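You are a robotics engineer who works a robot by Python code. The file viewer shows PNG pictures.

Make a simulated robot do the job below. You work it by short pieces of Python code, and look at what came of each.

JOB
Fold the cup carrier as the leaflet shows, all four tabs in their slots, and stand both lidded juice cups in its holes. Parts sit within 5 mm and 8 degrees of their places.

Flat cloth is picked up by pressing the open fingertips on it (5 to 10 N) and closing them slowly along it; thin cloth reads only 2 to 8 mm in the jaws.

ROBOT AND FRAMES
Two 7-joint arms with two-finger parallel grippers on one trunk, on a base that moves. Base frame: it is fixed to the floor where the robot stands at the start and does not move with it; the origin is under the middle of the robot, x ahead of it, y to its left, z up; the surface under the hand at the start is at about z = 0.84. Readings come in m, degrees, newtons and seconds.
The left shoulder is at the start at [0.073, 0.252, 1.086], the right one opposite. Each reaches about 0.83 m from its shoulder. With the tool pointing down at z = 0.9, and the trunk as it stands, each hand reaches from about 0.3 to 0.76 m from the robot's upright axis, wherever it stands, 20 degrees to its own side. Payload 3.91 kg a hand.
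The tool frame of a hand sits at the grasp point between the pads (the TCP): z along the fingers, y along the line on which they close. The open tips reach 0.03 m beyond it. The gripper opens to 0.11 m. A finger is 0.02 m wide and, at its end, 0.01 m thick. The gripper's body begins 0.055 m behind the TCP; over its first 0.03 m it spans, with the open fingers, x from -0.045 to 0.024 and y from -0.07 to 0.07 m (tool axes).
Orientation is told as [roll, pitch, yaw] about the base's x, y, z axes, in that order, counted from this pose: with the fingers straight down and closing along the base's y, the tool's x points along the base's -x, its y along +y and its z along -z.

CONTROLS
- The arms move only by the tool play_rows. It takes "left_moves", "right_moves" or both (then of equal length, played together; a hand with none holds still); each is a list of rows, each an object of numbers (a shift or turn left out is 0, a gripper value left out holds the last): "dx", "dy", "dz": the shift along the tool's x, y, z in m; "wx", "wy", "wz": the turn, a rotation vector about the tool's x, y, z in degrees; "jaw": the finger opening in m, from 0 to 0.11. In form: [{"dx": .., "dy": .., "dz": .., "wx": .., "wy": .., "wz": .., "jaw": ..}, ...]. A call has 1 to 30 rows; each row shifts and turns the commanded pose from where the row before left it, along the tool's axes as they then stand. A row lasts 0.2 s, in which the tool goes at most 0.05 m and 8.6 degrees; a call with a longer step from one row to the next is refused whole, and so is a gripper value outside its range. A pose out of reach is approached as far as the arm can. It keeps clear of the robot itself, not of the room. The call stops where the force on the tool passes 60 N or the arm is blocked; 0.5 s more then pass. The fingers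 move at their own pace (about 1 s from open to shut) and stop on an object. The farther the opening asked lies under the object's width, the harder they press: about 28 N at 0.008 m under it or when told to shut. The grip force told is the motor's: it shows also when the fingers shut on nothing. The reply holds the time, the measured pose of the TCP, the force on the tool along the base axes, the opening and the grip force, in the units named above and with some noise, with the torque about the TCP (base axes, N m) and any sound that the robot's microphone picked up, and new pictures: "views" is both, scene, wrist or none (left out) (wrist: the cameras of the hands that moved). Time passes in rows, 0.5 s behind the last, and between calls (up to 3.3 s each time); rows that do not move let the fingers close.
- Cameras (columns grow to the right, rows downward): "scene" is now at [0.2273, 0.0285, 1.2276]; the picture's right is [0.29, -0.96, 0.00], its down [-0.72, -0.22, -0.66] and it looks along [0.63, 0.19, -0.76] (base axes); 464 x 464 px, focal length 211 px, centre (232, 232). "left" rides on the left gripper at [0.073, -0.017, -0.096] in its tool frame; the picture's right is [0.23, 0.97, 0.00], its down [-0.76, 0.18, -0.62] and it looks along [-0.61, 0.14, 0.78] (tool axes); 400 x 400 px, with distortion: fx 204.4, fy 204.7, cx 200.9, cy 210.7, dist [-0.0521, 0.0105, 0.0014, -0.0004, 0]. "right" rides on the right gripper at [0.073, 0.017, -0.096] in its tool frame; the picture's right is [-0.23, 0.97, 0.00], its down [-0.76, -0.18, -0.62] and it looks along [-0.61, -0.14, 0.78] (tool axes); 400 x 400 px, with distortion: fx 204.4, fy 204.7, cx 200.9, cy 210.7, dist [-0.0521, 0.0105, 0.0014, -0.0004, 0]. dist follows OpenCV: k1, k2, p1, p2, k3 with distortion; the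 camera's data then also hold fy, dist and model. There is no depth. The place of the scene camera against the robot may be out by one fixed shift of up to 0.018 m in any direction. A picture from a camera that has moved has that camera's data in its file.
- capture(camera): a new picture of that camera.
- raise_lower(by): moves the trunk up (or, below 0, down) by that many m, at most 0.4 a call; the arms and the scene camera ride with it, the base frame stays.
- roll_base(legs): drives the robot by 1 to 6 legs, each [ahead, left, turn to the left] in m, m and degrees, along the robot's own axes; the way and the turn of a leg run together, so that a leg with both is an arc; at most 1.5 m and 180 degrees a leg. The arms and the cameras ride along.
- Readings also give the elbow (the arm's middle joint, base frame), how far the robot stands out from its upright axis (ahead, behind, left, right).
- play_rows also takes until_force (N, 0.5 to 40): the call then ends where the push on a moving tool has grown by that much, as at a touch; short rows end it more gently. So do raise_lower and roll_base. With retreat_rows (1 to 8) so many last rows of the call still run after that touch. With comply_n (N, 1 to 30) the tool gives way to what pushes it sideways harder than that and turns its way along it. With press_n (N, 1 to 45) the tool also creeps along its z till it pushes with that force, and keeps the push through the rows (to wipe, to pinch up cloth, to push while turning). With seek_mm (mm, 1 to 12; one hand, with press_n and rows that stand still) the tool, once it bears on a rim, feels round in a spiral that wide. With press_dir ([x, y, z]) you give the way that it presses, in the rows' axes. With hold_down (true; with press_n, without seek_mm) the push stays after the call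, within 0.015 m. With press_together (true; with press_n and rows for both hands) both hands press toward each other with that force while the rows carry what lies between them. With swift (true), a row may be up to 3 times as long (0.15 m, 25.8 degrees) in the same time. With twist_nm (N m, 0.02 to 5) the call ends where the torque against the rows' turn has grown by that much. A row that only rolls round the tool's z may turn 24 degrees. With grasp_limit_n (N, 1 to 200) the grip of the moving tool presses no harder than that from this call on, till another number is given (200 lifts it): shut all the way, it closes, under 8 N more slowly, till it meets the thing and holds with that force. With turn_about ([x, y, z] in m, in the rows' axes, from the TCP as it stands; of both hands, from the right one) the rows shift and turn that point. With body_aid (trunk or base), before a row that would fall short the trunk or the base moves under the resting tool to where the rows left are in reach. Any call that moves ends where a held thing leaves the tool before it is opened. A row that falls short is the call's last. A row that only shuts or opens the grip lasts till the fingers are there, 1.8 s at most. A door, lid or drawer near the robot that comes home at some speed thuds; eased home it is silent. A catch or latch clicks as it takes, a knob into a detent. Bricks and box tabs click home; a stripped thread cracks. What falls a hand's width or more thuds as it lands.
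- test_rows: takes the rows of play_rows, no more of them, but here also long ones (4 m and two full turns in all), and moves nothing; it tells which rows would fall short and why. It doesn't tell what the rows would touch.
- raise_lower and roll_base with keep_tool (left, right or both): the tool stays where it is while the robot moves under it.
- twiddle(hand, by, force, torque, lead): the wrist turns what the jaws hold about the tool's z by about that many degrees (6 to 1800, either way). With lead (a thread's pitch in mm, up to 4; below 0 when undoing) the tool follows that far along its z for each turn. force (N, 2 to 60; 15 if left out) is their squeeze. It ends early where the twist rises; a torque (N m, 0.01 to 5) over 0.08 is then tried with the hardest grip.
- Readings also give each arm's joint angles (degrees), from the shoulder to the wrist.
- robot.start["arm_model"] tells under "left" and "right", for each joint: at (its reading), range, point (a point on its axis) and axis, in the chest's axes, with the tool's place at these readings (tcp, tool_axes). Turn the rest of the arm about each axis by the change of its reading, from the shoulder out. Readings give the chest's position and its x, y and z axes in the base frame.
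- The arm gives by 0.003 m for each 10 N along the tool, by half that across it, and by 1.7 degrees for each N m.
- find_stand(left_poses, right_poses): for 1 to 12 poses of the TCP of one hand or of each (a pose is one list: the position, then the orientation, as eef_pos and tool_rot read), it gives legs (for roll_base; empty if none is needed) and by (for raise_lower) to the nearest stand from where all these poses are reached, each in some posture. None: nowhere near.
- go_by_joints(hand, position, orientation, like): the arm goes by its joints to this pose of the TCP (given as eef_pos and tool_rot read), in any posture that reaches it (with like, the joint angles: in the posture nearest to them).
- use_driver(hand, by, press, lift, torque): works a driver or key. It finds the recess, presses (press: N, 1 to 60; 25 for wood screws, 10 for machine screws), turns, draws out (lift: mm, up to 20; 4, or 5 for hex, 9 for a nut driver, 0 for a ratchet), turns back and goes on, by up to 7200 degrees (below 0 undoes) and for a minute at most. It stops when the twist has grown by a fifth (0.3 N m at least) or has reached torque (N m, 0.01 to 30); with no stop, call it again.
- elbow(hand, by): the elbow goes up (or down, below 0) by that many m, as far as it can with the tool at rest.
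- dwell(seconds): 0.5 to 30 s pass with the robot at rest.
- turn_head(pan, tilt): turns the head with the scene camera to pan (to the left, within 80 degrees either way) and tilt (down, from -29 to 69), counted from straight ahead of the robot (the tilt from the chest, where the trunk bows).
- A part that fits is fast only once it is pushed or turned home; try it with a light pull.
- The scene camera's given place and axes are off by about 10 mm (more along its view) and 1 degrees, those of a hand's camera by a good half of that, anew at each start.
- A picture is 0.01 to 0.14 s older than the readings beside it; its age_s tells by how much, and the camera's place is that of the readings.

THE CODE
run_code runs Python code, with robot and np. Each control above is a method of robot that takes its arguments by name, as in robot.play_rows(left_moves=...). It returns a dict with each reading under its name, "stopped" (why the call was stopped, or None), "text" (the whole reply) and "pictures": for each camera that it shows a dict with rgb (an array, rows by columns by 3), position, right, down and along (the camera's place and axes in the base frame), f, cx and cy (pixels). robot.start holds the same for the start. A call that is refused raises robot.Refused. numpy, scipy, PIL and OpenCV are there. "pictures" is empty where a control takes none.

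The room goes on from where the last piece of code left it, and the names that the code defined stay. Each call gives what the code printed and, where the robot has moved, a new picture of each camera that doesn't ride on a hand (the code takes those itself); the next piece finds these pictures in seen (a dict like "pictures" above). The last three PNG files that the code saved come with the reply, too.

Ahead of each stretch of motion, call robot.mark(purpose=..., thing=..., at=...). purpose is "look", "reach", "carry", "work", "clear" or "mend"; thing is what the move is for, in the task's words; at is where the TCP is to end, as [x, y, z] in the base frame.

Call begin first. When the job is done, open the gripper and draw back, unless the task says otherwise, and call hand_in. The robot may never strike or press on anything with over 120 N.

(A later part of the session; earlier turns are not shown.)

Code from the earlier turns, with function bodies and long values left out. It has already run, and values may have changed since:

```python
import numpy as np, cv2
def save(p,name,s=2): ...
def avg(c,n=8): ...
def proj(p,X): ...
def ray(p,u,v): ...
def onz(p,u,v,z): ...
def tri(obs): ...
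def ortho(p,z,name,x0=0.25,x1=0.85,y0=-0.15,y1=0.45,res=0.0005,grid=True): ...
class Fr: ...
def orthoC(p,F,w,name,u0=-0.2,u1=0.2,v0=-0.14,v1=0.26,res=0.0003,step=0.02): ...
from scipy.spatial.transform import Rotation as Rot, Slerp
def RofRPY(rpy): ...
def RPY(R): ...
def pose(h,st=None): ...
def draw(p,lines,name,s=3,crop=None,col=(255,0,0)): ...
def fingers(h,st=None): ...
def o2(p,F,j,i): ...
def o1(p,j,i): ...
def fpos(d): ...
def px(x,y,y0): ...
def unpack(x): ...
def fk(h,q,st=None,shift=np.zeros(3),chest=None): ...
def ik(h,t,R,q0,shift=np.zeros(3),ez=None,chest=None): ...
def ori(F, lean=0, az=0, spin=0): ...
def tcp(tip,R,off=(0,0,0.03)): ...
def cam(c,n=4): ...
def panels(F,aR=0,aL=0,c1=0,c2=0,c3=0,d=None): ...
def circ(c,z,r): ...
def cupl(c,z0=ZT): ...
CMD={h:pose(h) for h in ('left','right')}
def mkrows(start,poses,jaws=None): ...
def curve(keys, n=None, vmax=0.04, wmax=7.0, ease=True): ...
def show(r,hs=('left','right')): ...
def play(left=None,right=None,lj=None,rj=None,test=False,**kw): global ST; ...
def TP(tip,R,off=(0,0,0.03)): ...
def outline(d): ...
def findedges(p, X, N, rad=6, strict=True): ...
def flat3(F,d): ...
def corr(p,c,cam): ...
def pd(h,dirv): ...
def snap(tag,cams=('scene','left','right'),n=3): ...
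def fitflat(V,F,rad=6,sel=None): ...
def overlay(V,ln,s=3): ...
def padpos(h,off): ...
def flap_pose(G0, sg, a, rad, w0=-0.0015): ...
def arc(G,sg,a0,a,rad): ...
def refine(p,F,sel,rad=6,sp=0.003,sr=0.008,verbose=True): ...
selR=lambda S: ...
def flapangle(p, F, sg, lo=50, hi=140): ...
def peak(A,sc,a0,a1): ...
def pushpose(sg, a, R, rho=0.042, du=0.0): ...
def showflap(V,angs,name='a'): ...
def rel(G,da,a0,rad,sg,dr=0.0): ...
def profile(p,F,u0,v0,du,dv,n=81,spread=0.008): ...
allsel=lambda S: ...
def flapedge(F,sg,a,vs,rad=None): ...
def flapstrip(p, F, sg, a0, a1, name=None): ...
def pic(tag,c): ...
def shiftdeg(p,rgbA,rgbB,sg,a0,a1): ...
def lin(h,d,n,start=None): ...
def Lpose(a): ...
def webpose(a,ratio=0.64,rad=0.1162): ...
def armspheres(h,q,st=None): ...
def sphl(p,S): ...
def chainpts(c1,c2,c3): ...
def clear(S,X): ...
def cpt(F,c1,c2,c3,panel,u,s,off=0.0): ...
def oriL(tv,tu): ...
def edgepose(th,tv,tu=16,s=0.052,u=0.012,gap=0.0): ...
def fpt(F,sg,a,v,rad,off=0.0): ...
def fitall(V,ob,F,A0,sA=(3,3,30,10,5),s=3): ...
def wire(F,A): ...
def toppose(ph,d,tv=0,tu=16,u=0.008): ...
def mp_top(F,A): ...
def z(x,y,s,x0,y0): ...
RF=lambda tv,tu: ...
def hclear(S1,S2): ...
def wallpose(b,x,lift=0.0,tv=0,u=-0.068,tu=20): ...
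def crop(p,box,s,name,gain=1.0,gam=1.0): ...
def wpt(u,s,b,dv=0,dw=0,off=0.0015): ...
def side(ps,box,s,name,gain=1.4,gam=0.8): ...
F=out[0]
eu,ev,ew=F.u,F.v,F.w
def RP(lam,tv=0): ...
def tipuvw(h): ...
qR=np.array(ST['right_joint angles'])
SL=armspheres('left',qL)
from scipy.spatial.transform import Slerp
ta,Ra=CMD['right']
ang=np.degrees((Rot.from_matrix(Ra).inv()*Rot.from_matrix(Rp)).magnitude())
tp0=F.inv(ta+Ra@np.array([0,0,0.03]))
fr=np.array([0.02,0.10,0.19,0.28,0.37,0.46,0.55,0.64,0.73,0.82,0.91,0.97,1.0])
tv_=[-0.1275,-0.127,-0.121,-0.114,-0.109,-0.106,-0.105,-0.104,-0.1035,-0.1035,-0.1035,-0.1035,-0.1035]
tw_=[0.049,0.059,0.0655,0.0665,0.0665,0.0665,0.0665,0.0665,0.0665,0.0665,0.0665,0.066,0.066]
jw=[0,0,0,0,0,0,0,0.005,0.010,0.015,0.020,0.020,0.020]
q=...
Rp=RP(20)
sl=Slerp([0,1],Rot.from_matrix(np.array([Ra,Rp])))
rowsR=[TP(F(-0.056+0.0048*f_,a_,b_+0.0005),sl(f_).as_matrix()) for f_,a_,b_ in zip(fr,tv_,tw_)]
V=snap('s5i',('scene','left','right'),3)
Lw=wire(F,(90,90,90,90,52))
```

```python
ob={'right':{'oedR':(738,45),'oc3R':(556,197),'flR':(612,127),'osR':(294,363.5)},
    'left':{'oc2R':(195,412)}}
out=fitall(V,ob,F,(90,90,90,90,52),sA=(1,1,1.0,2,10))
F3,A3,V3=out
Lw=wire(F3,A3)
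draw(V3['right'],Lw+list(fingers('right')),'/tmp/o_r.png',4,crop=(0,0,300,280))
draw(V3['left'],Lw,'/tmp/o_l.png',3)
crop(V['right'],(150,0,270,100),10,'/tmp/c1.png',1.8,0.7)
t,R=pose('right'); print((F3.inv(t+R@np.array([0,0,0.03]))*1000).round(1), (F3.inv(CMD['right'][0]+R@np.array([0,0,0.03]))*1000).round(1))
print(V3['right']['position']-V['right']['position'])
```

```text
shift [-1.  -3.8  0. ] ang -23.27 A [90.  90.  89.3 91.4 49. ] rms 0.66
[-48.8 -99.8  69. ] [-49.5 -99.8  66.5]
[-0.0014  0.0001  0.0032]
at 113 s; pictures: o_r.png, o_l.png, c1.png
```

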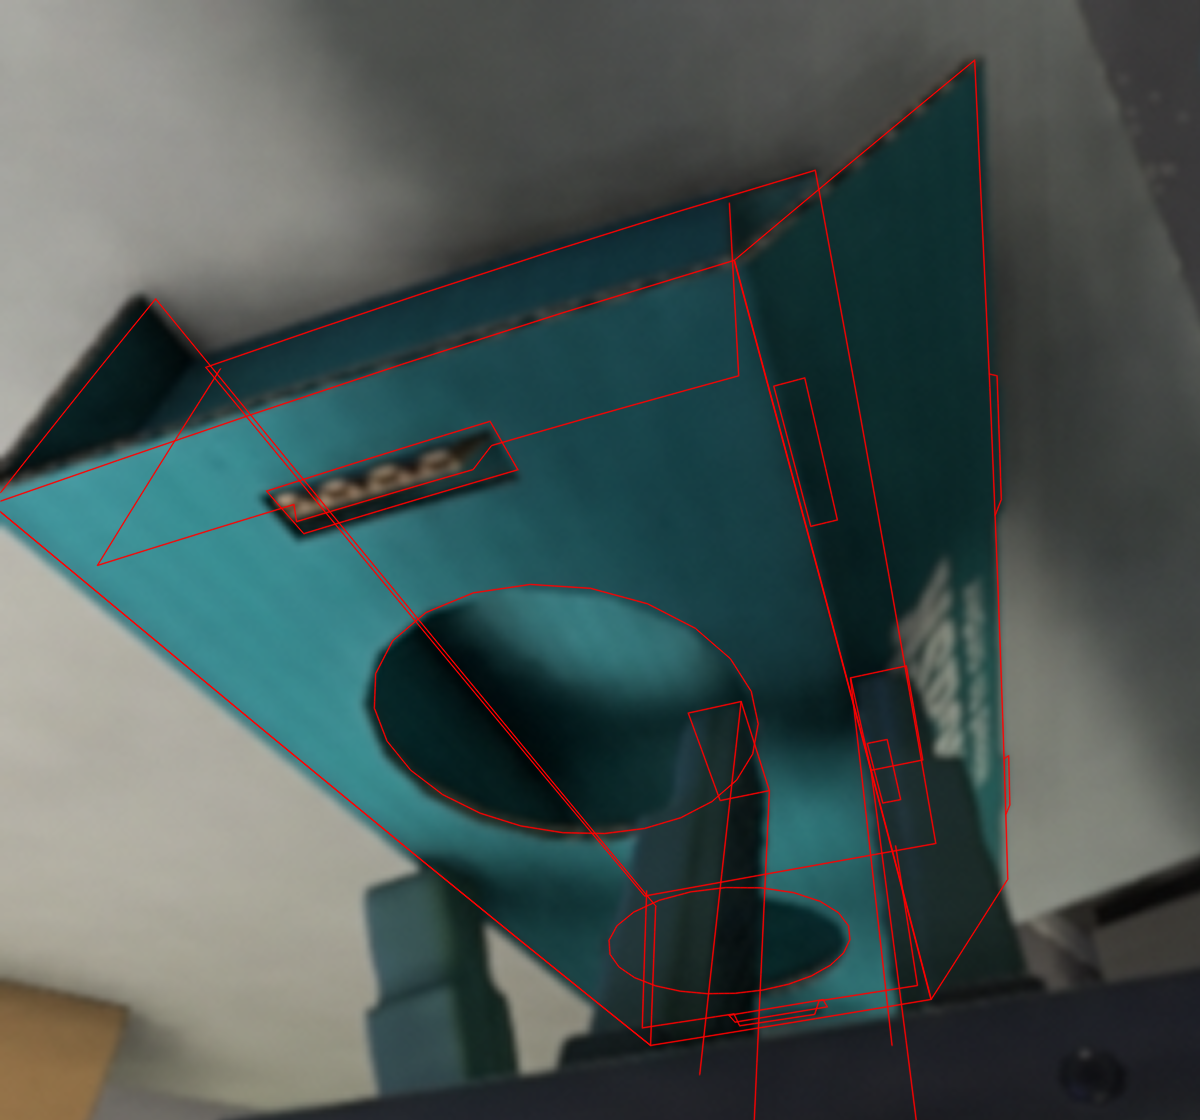

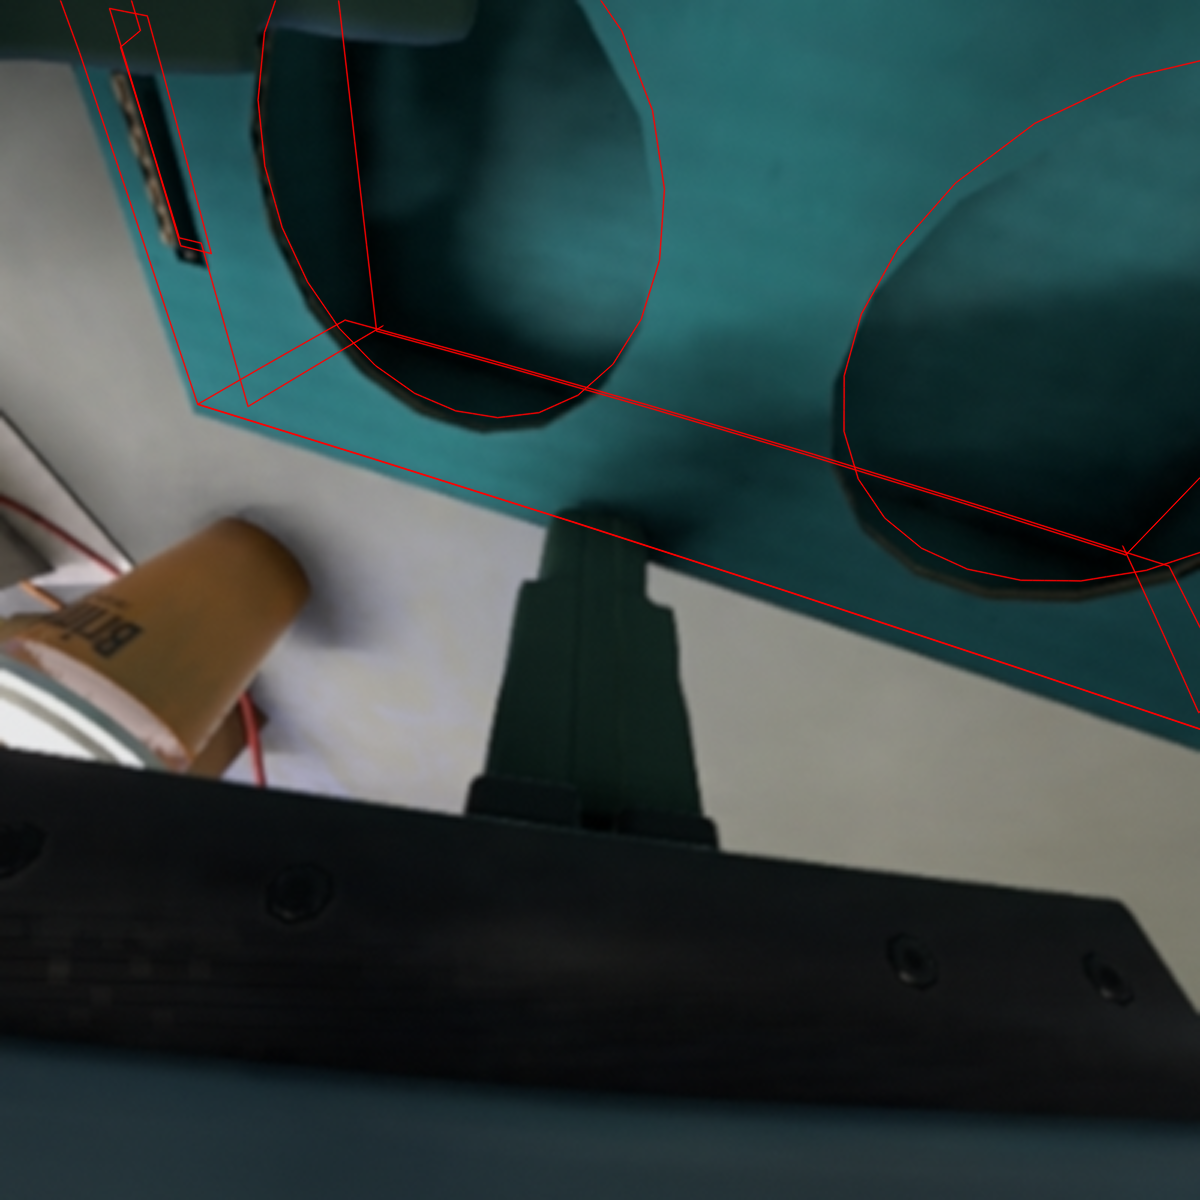

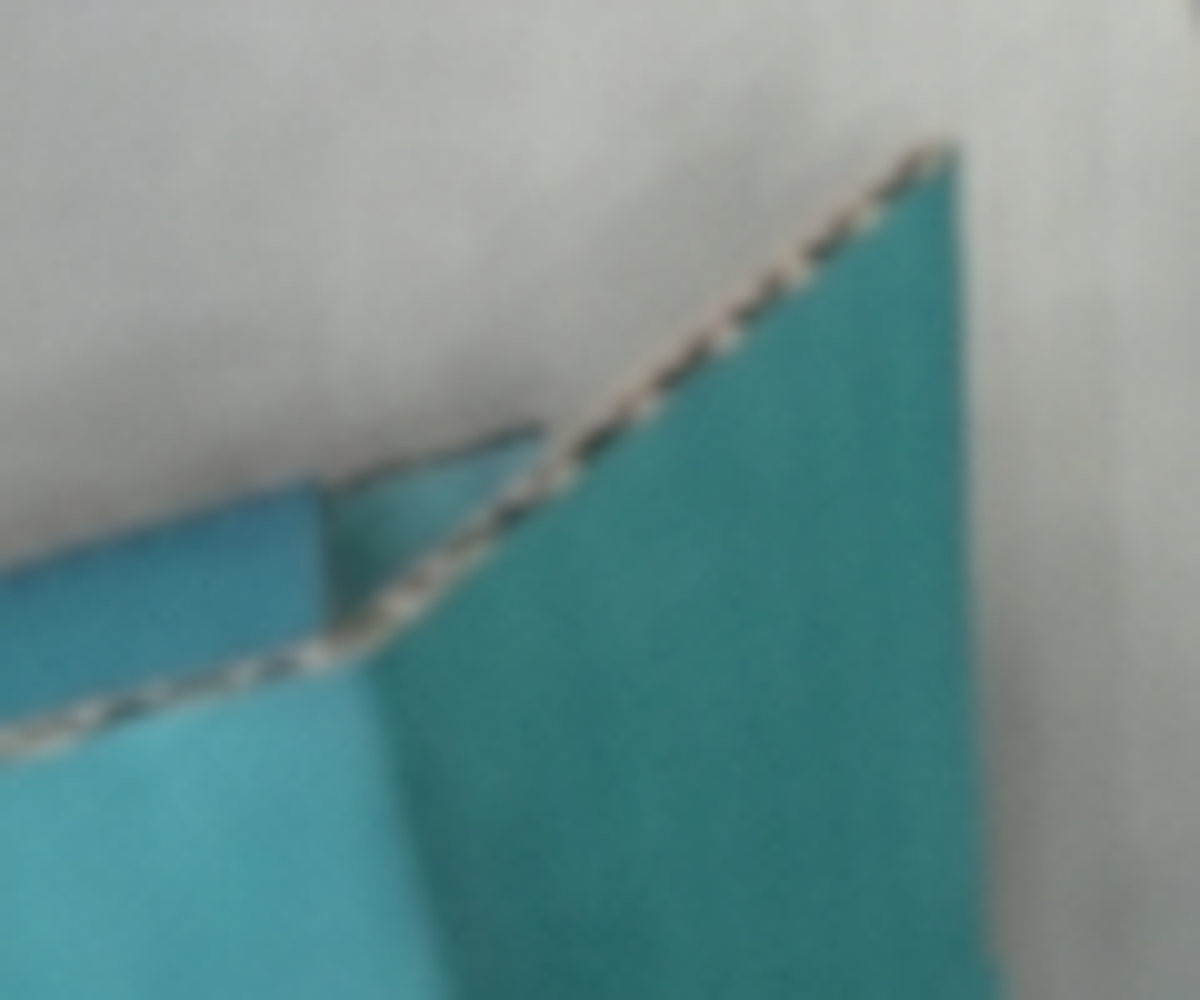

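```python
F=F3; eu,ev,ew=F.u,F.v,F.w
Rp=RP(20)
pts=[(-50.5,-105,64.5,36),(-50,-108.5,58,44),(-48.5,-108.5,47,44),(-46.5,-107.5,38,44),(-46.5,-106,37.5,38),(-46.5,-104.5,37.5,32),(-46.5,-103.8,37.5,27),(-46.5,-103.8,37.5,27)]
rows=[TP(F(a_/1000,b_/1000,c_/1000),Rp) for a_,b_,c_,j_ in pts]
robot.mark(purpose='reach',thing='front wall of the cup carrier (pinch through the hole)',at=[float(c) for c in rows[-1][0]])
r=play(right=rows,rj=[p_[3]/1000 for p_ in pts])
Vb=snap('s5j',('left','right'),3)
rows=[TP(F(-0.0465,-0.1038,c_),Rp) for c_ in (0.040,0.0422)]
robot.mark(purpose='work',thing='front wall tabs over the floor rim',at=[float(c) for c in rows[-1][0]])
r=play(right=rows+[rows[-1]]*2,rj=0.027)
V=snap('s5k',('left','right'),3)
side([Vb['right'],V['right']],(40,0,270,260),4,'/tmp/c1.png',1.6,0.7)
side([Vb['left'],V['left']],(10,0,170,160),5,'/tmp/c3.png')
print([l for l in r['text'].split('\n') if 'sound' in l or 'click' in l or 'heard' in l])
```

```text
t 114.9 stopped: None
  left tip uvw [-19.1   2.8  61.7] tcp [0.4746 0.1803 0.9333] [-16.5, -9.9, -25.6] F [1.1, -0.4, 12.6] T [-0.01, 0.0, 0.03] jaw 0.0 22.2 elb [0.45 0.55 1.07] cmd-err [ 0.1 -1.9  0.1]
  right tip uvw [ -46.  -103.4   38.6] tcp [0.3629 0.1785 0.9101] [-0.7, -19.8, 66.9] F [1.4, 1.8, 2.2] T [0.04, 0.05, 0.03] jaw 0.0277 5.1 elb [ 0.28 -0.18  1.17] cmd-err [0.3 0.5 1.1]
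  >> right joints allow a turn about the tool's z of: [330.0, -10.0]
t 115.9 stopped: None
  left tip uvw [-19.1   2.7  61.8] tcp [0.4745 0.1803 0.9335] [-16.4, -9.9, -25.7] F [0.6, -1.3, 11.4] T [0.0, -0.01, -0.02] jaw 0.0 21.8 elb [0.45 0.55 1.07] cmd-err [ 0.  -1.9  0.3]
  right tip uvw [ -46.3 -103.    42.5] tcp [0.3633 0.178  0.914 ] [-0.4, -19.8, 66.9] F [-0.6, 1.9, -1.8] T [0.04, 0.15, 0.03] jaw 0.0282 5.4 elb [ 0.28 -0.17  1.17] cmd-err [ 0.7 -0.   0.3]
  >> right joints allow a turn about the tool's z of: [330.0, -10.0]
[]
at 116 s; pictures: scene, c1.png, c3.png
```

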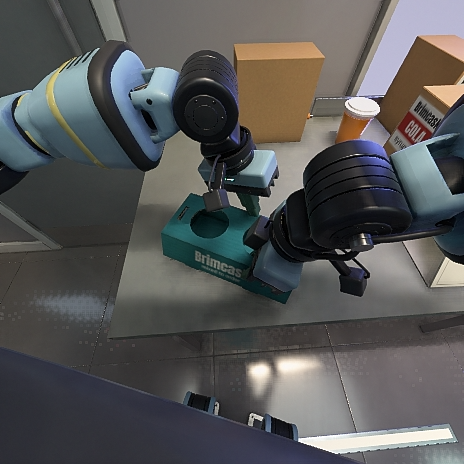

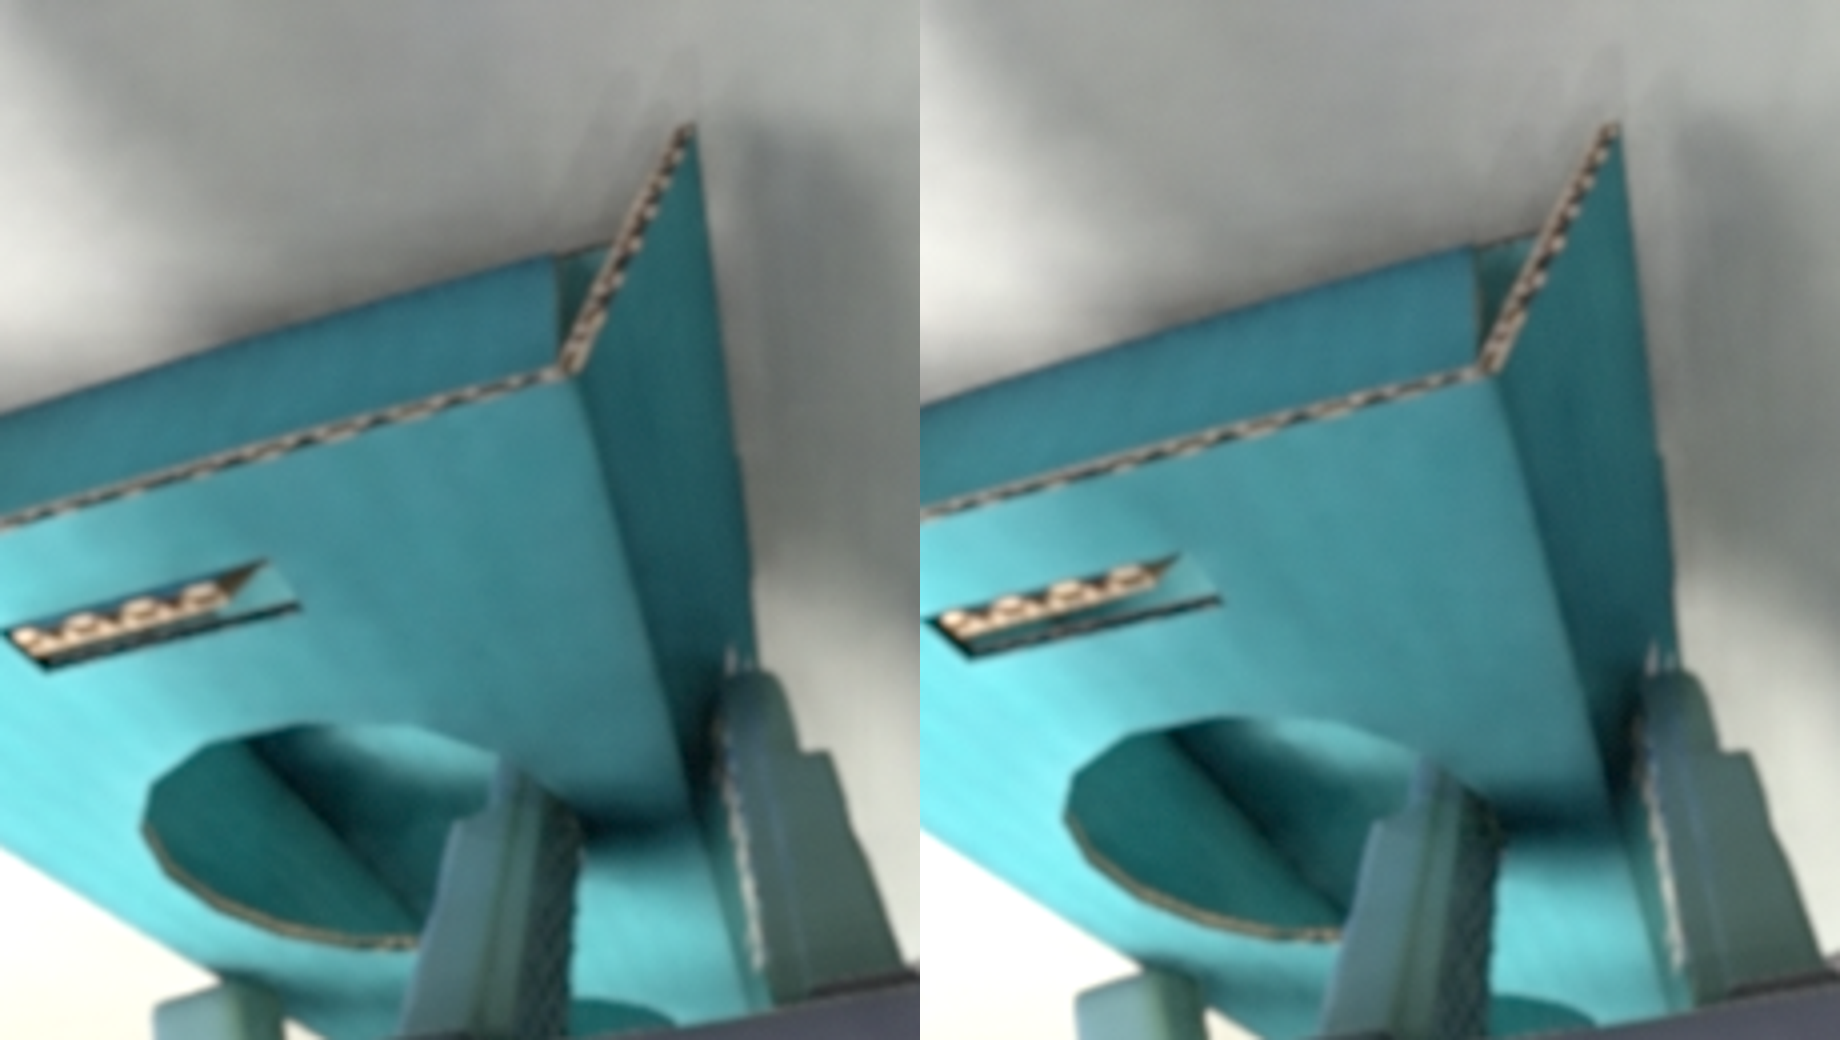

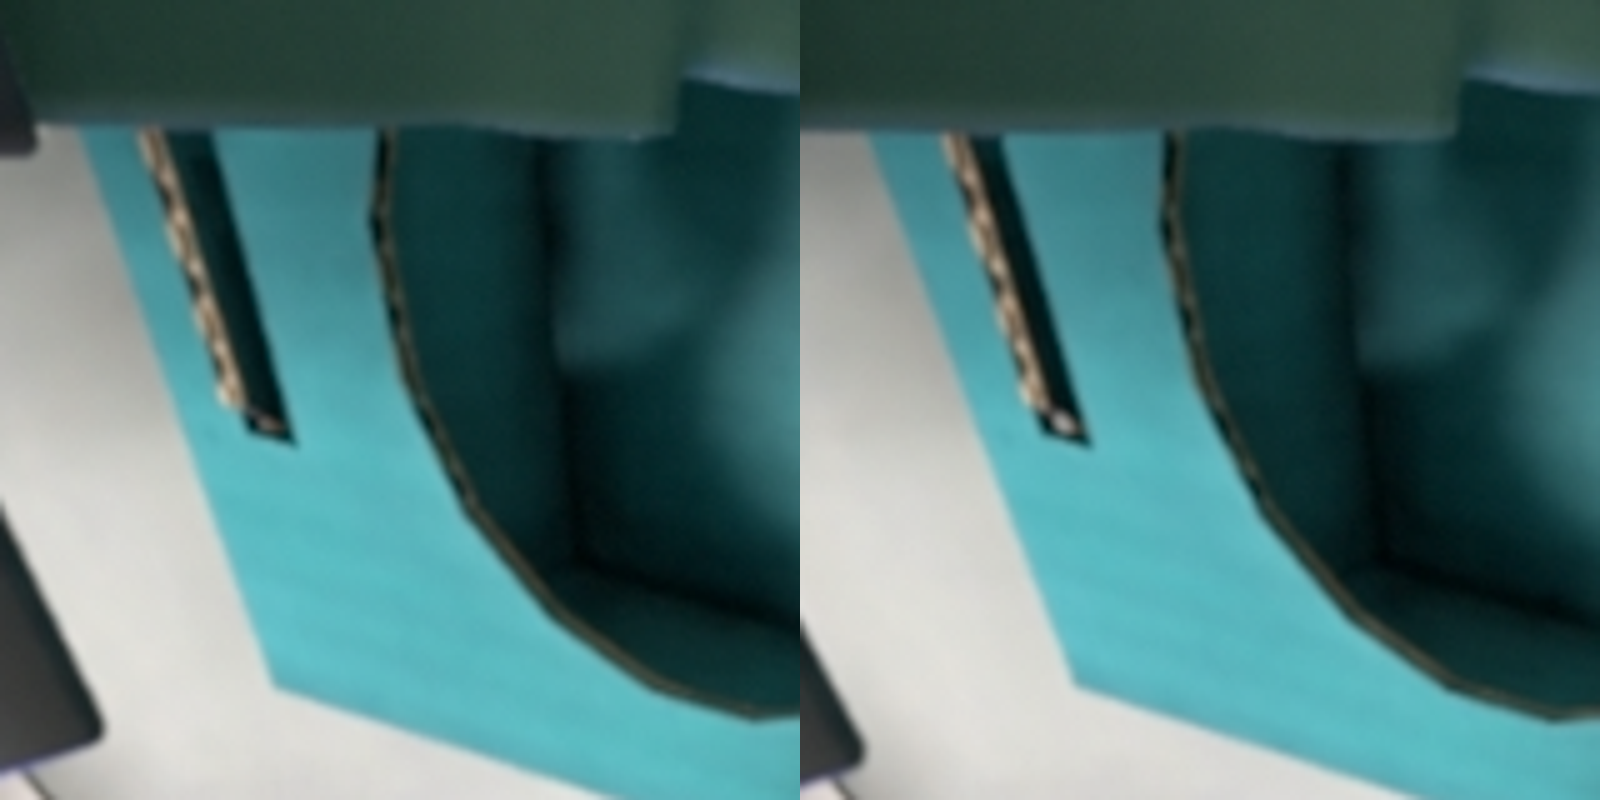

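```python
Vb=V
pts=[(-102.5,27),(-101,23),(-99.8,19.5),(-99.8,16),(-99.8,16),(-99.8,16)]
rows=[TP(F(-0.0465,b_/1000,0.0422),Rp) for b_,j_ in pts]
robot.mark(purpose='work',thing='front wall upright over the floor slots',at=[float(c) for c in rows[-1][0]])
r=play(right=rows,rj=[p_[1]/1000 for p_ in pts])
V=snap('s5l',('scene','left','right'),3)
side([Vb['right'],V['right']],(40,0,270,260),4,'/tmp/c1.png',1.6,0.7)
crop(V['right'],(160,30,260,230),7,'/tmp/c2.png',1.9,0.65)
crop(V['scene'],(150,180,310,320),8,'/tmp/c3.png',1.5,0.8)
print([l for l in r['text'].split('\n') if 'sound' in l or 'click' in l or 'heard' in l])
```

```text
t 117.4 stopped: None
  left tip uvw [-19.3   2.9  61.8] tcp [0.4746 0.1801 0.9335] [-16.4, -10.0, -25.6] F [1.9, 0.3, 12.4] T [-0.01, 0.02, 0.0] jaw 0.0 21.8 elb [0.45 0.55 1.07] cmd-err [ 0.1 -2.1  0.3]
  right tip uvw [-47.8 -98.2  43.9] tcp [0.3671 0.1747 0.9154] [-0.3, -19.9, 66.9] F [-2.1, -0.2, -1.0] T [0.03, 0.11, 0.05] jaw 0.0204 15.0 elb [ 0.28 -0.17  1.17] cmd-err [ 0.8 -1.7  1.7]
  >> right joints allow a turn about the tool's z of: [330.0, -10.0]
[]
at 117 s; pictures: scene, c1.png, c2.png, c3.png
```

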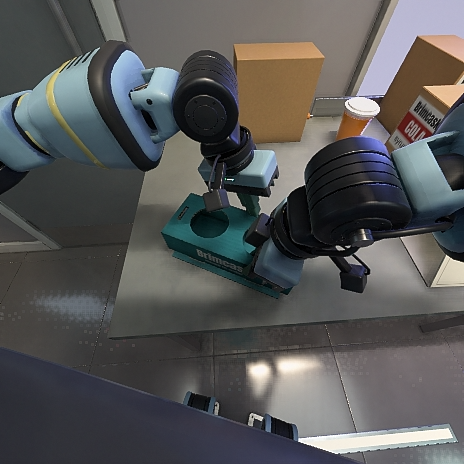

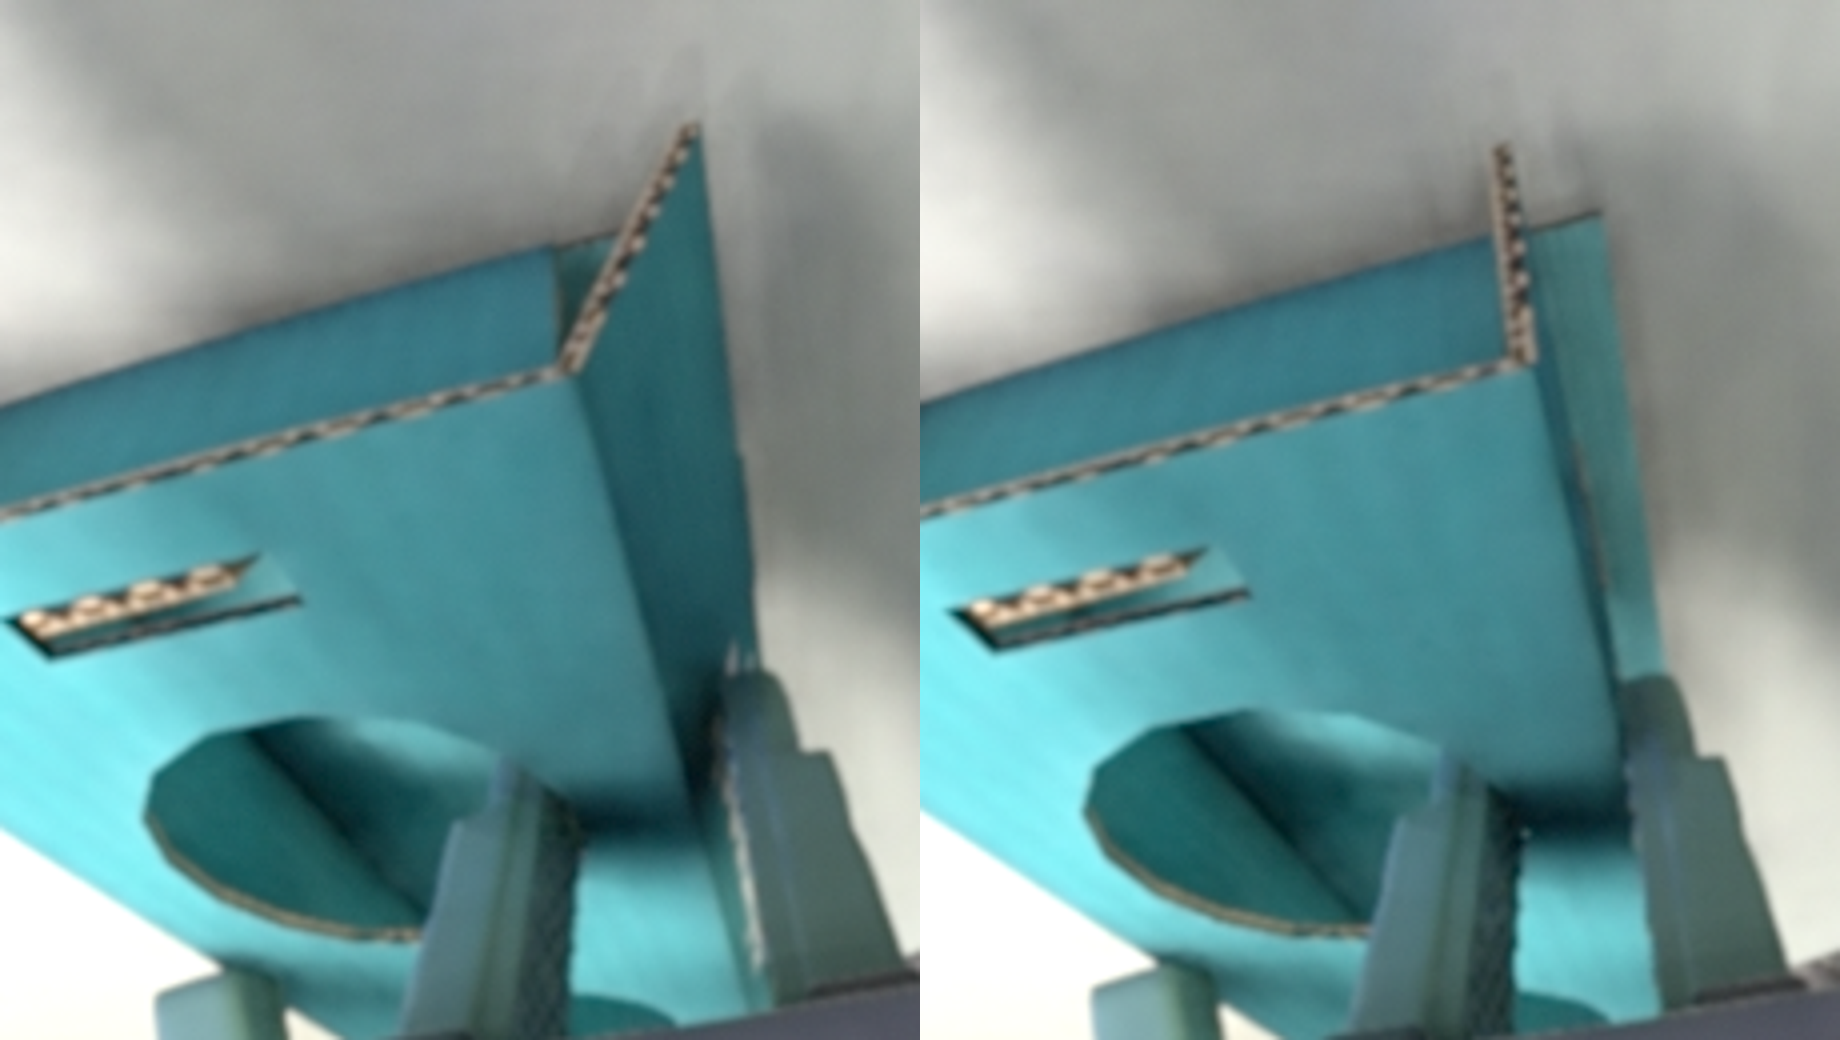

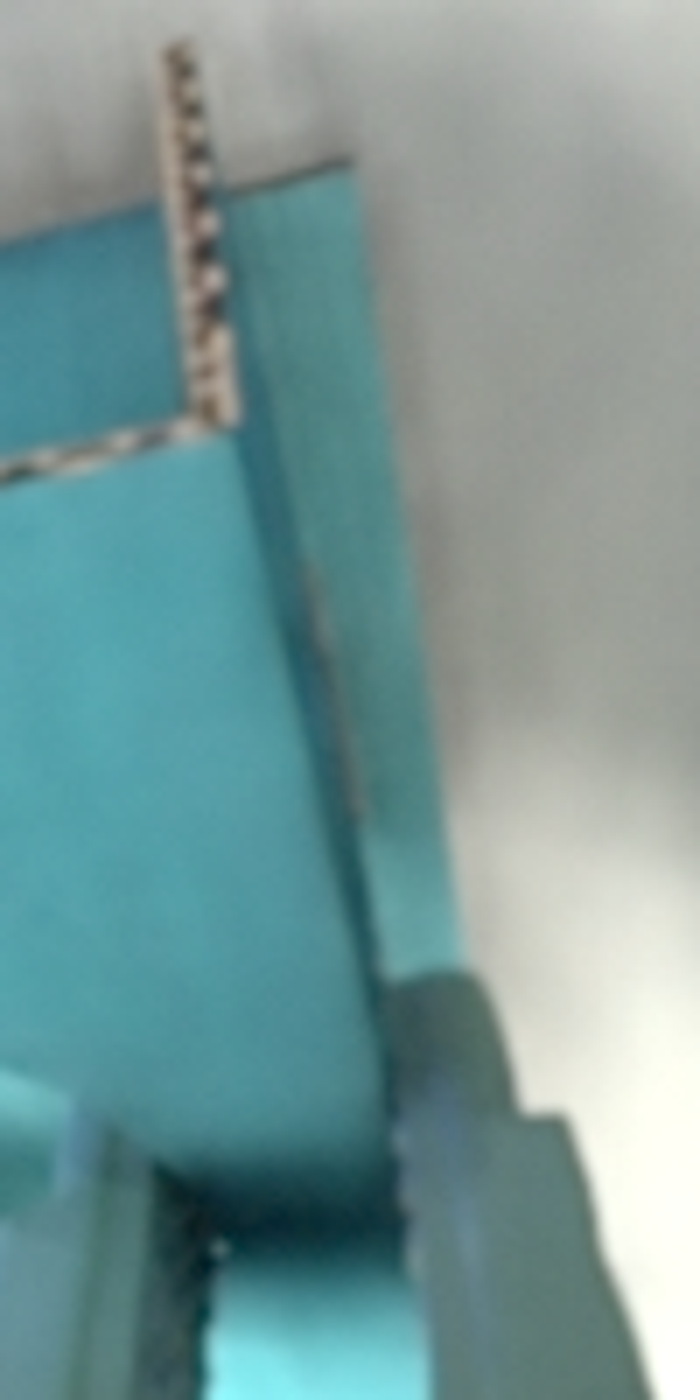

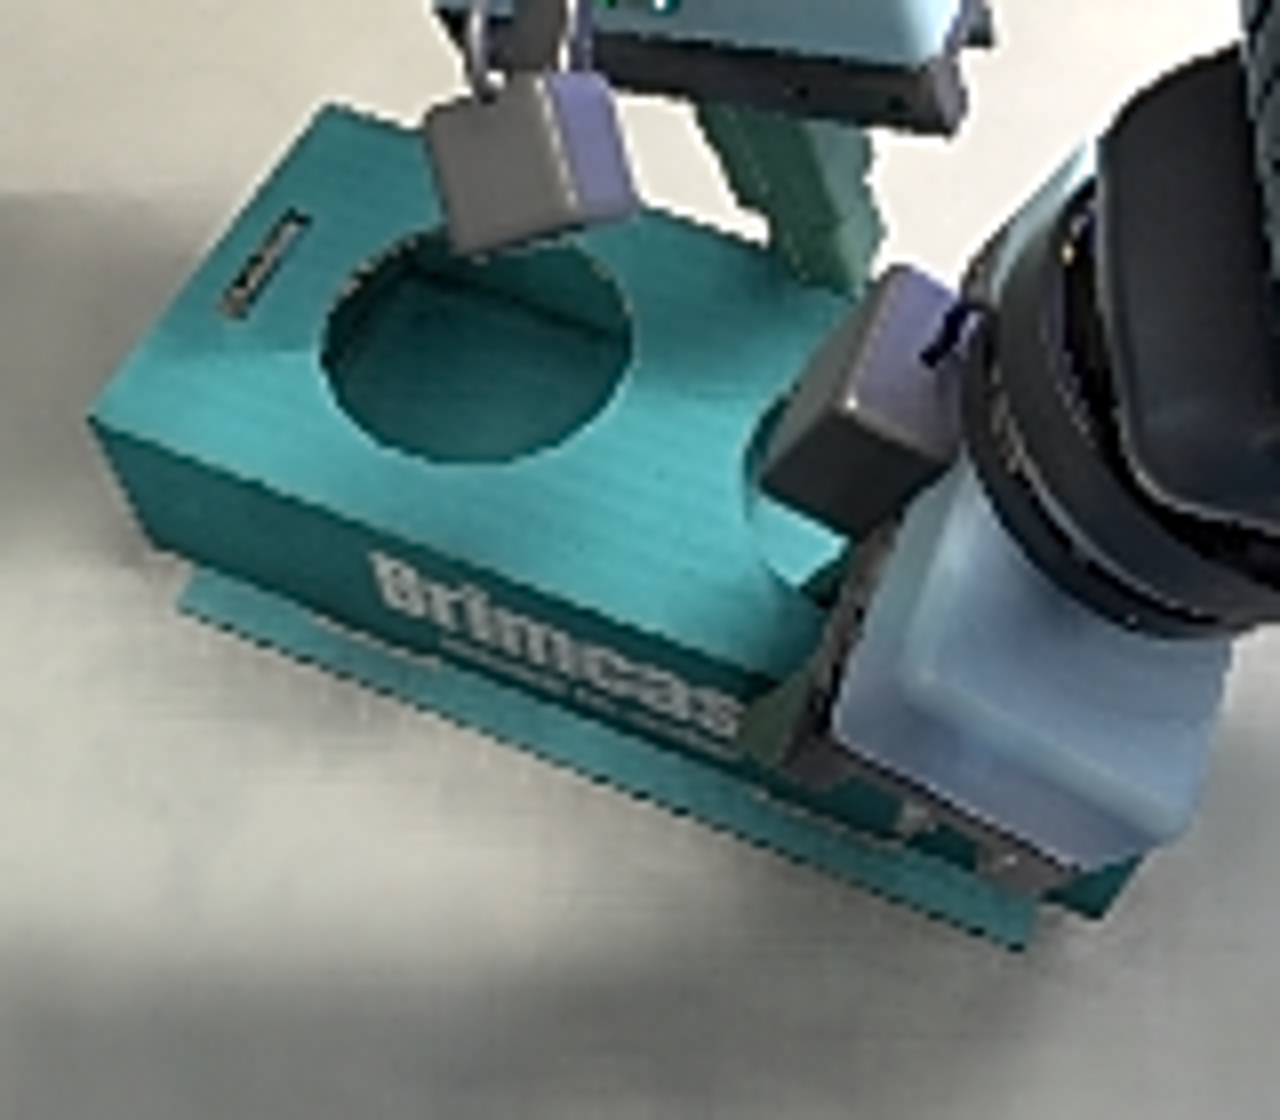

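```python
Vb=V
rows=[TP(F(-0.0465,-0.1002,c_),Rp) for c_ in (0.039,0.036,0.0335)]
robot.mark(purpose='work',thing='front wall tabs into the floor slots',at=[float(c) for c in rows[-1][0]])
r=play(right=rows+[rows[-1]]*2,rj=0.016)
V=snap('s5m',('scene','left','right'),3)
side([Vb['right'],V['right']],(40,0,270,260),4,'/tmp/c1.png',1.6,0.7)
side([Vb['right'],V['right']],(160,30,260,230),7,'/tmp/c2.png',1.9,0.65)
side([Vb['scene'],V['scene']],(150,200,300,310),6,'/tmp/c3.png',1.5,0.8)
print([l for l in r['text'].split('\n') if 'sound' in l or 'click' in l or 'heard' in l]); print([k for k in r.keys()])
```

```text
t 118.5 stopped: None
  left tip uvw [-19.3   2.5  61.6] tcp [0.4742 0.1802 0.9333] [-16.4, -10.0, -25.6] F [1.3, -0.6, 10.3] T [0.03, -0.03, 0.01] jaw 0.0 21.9 elb [0.45 0.54 1.07] cmd-err [-0.3 -2.   0.1]
  right tip uvw [-46.2 -99.3  39. ] tcp [0.3666 0.1766 0.9105] [-0.6, -20.0, 67.0] F [-1.9, -1.0, 8.7] T [0.0, 0.1, 0.06] jaw 0.0204 15.1 elb [ 0.28 -0.18  1.17] cmd-err [0.7 0.  5.5]
  >> right joints allow a turn about the tool's z of: [330.0, -10.0]
  >> heard: click, click
['heard: click, click']
['stopped', 'text', 'time', 'left_eef_pos', 'left_tool_rot', 'left_force', 'left_mean force', 'left_still pressing with', 'left_torque', 'left_gripper_width', 'left_grip_force', 'left_joint angles', 'left_elbow', 'right_eef_pos', 'right_tool_rot', 'right_force', 'right_mean force', 'right_torque', 'right_gripper_width', 'right_grip_force', 'right_joint angles', 'right_elbow', "right joints allow a turn about the tool's z of", 'trunk travel left (down, up)', 'robot x, y, heading', 'stands out', 'chest position', 'chest axes', 'head pan, tilt', 'heard', 'pictures']
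at 119 s; pictures: scene, c1.png, c2.png, c3.png
```

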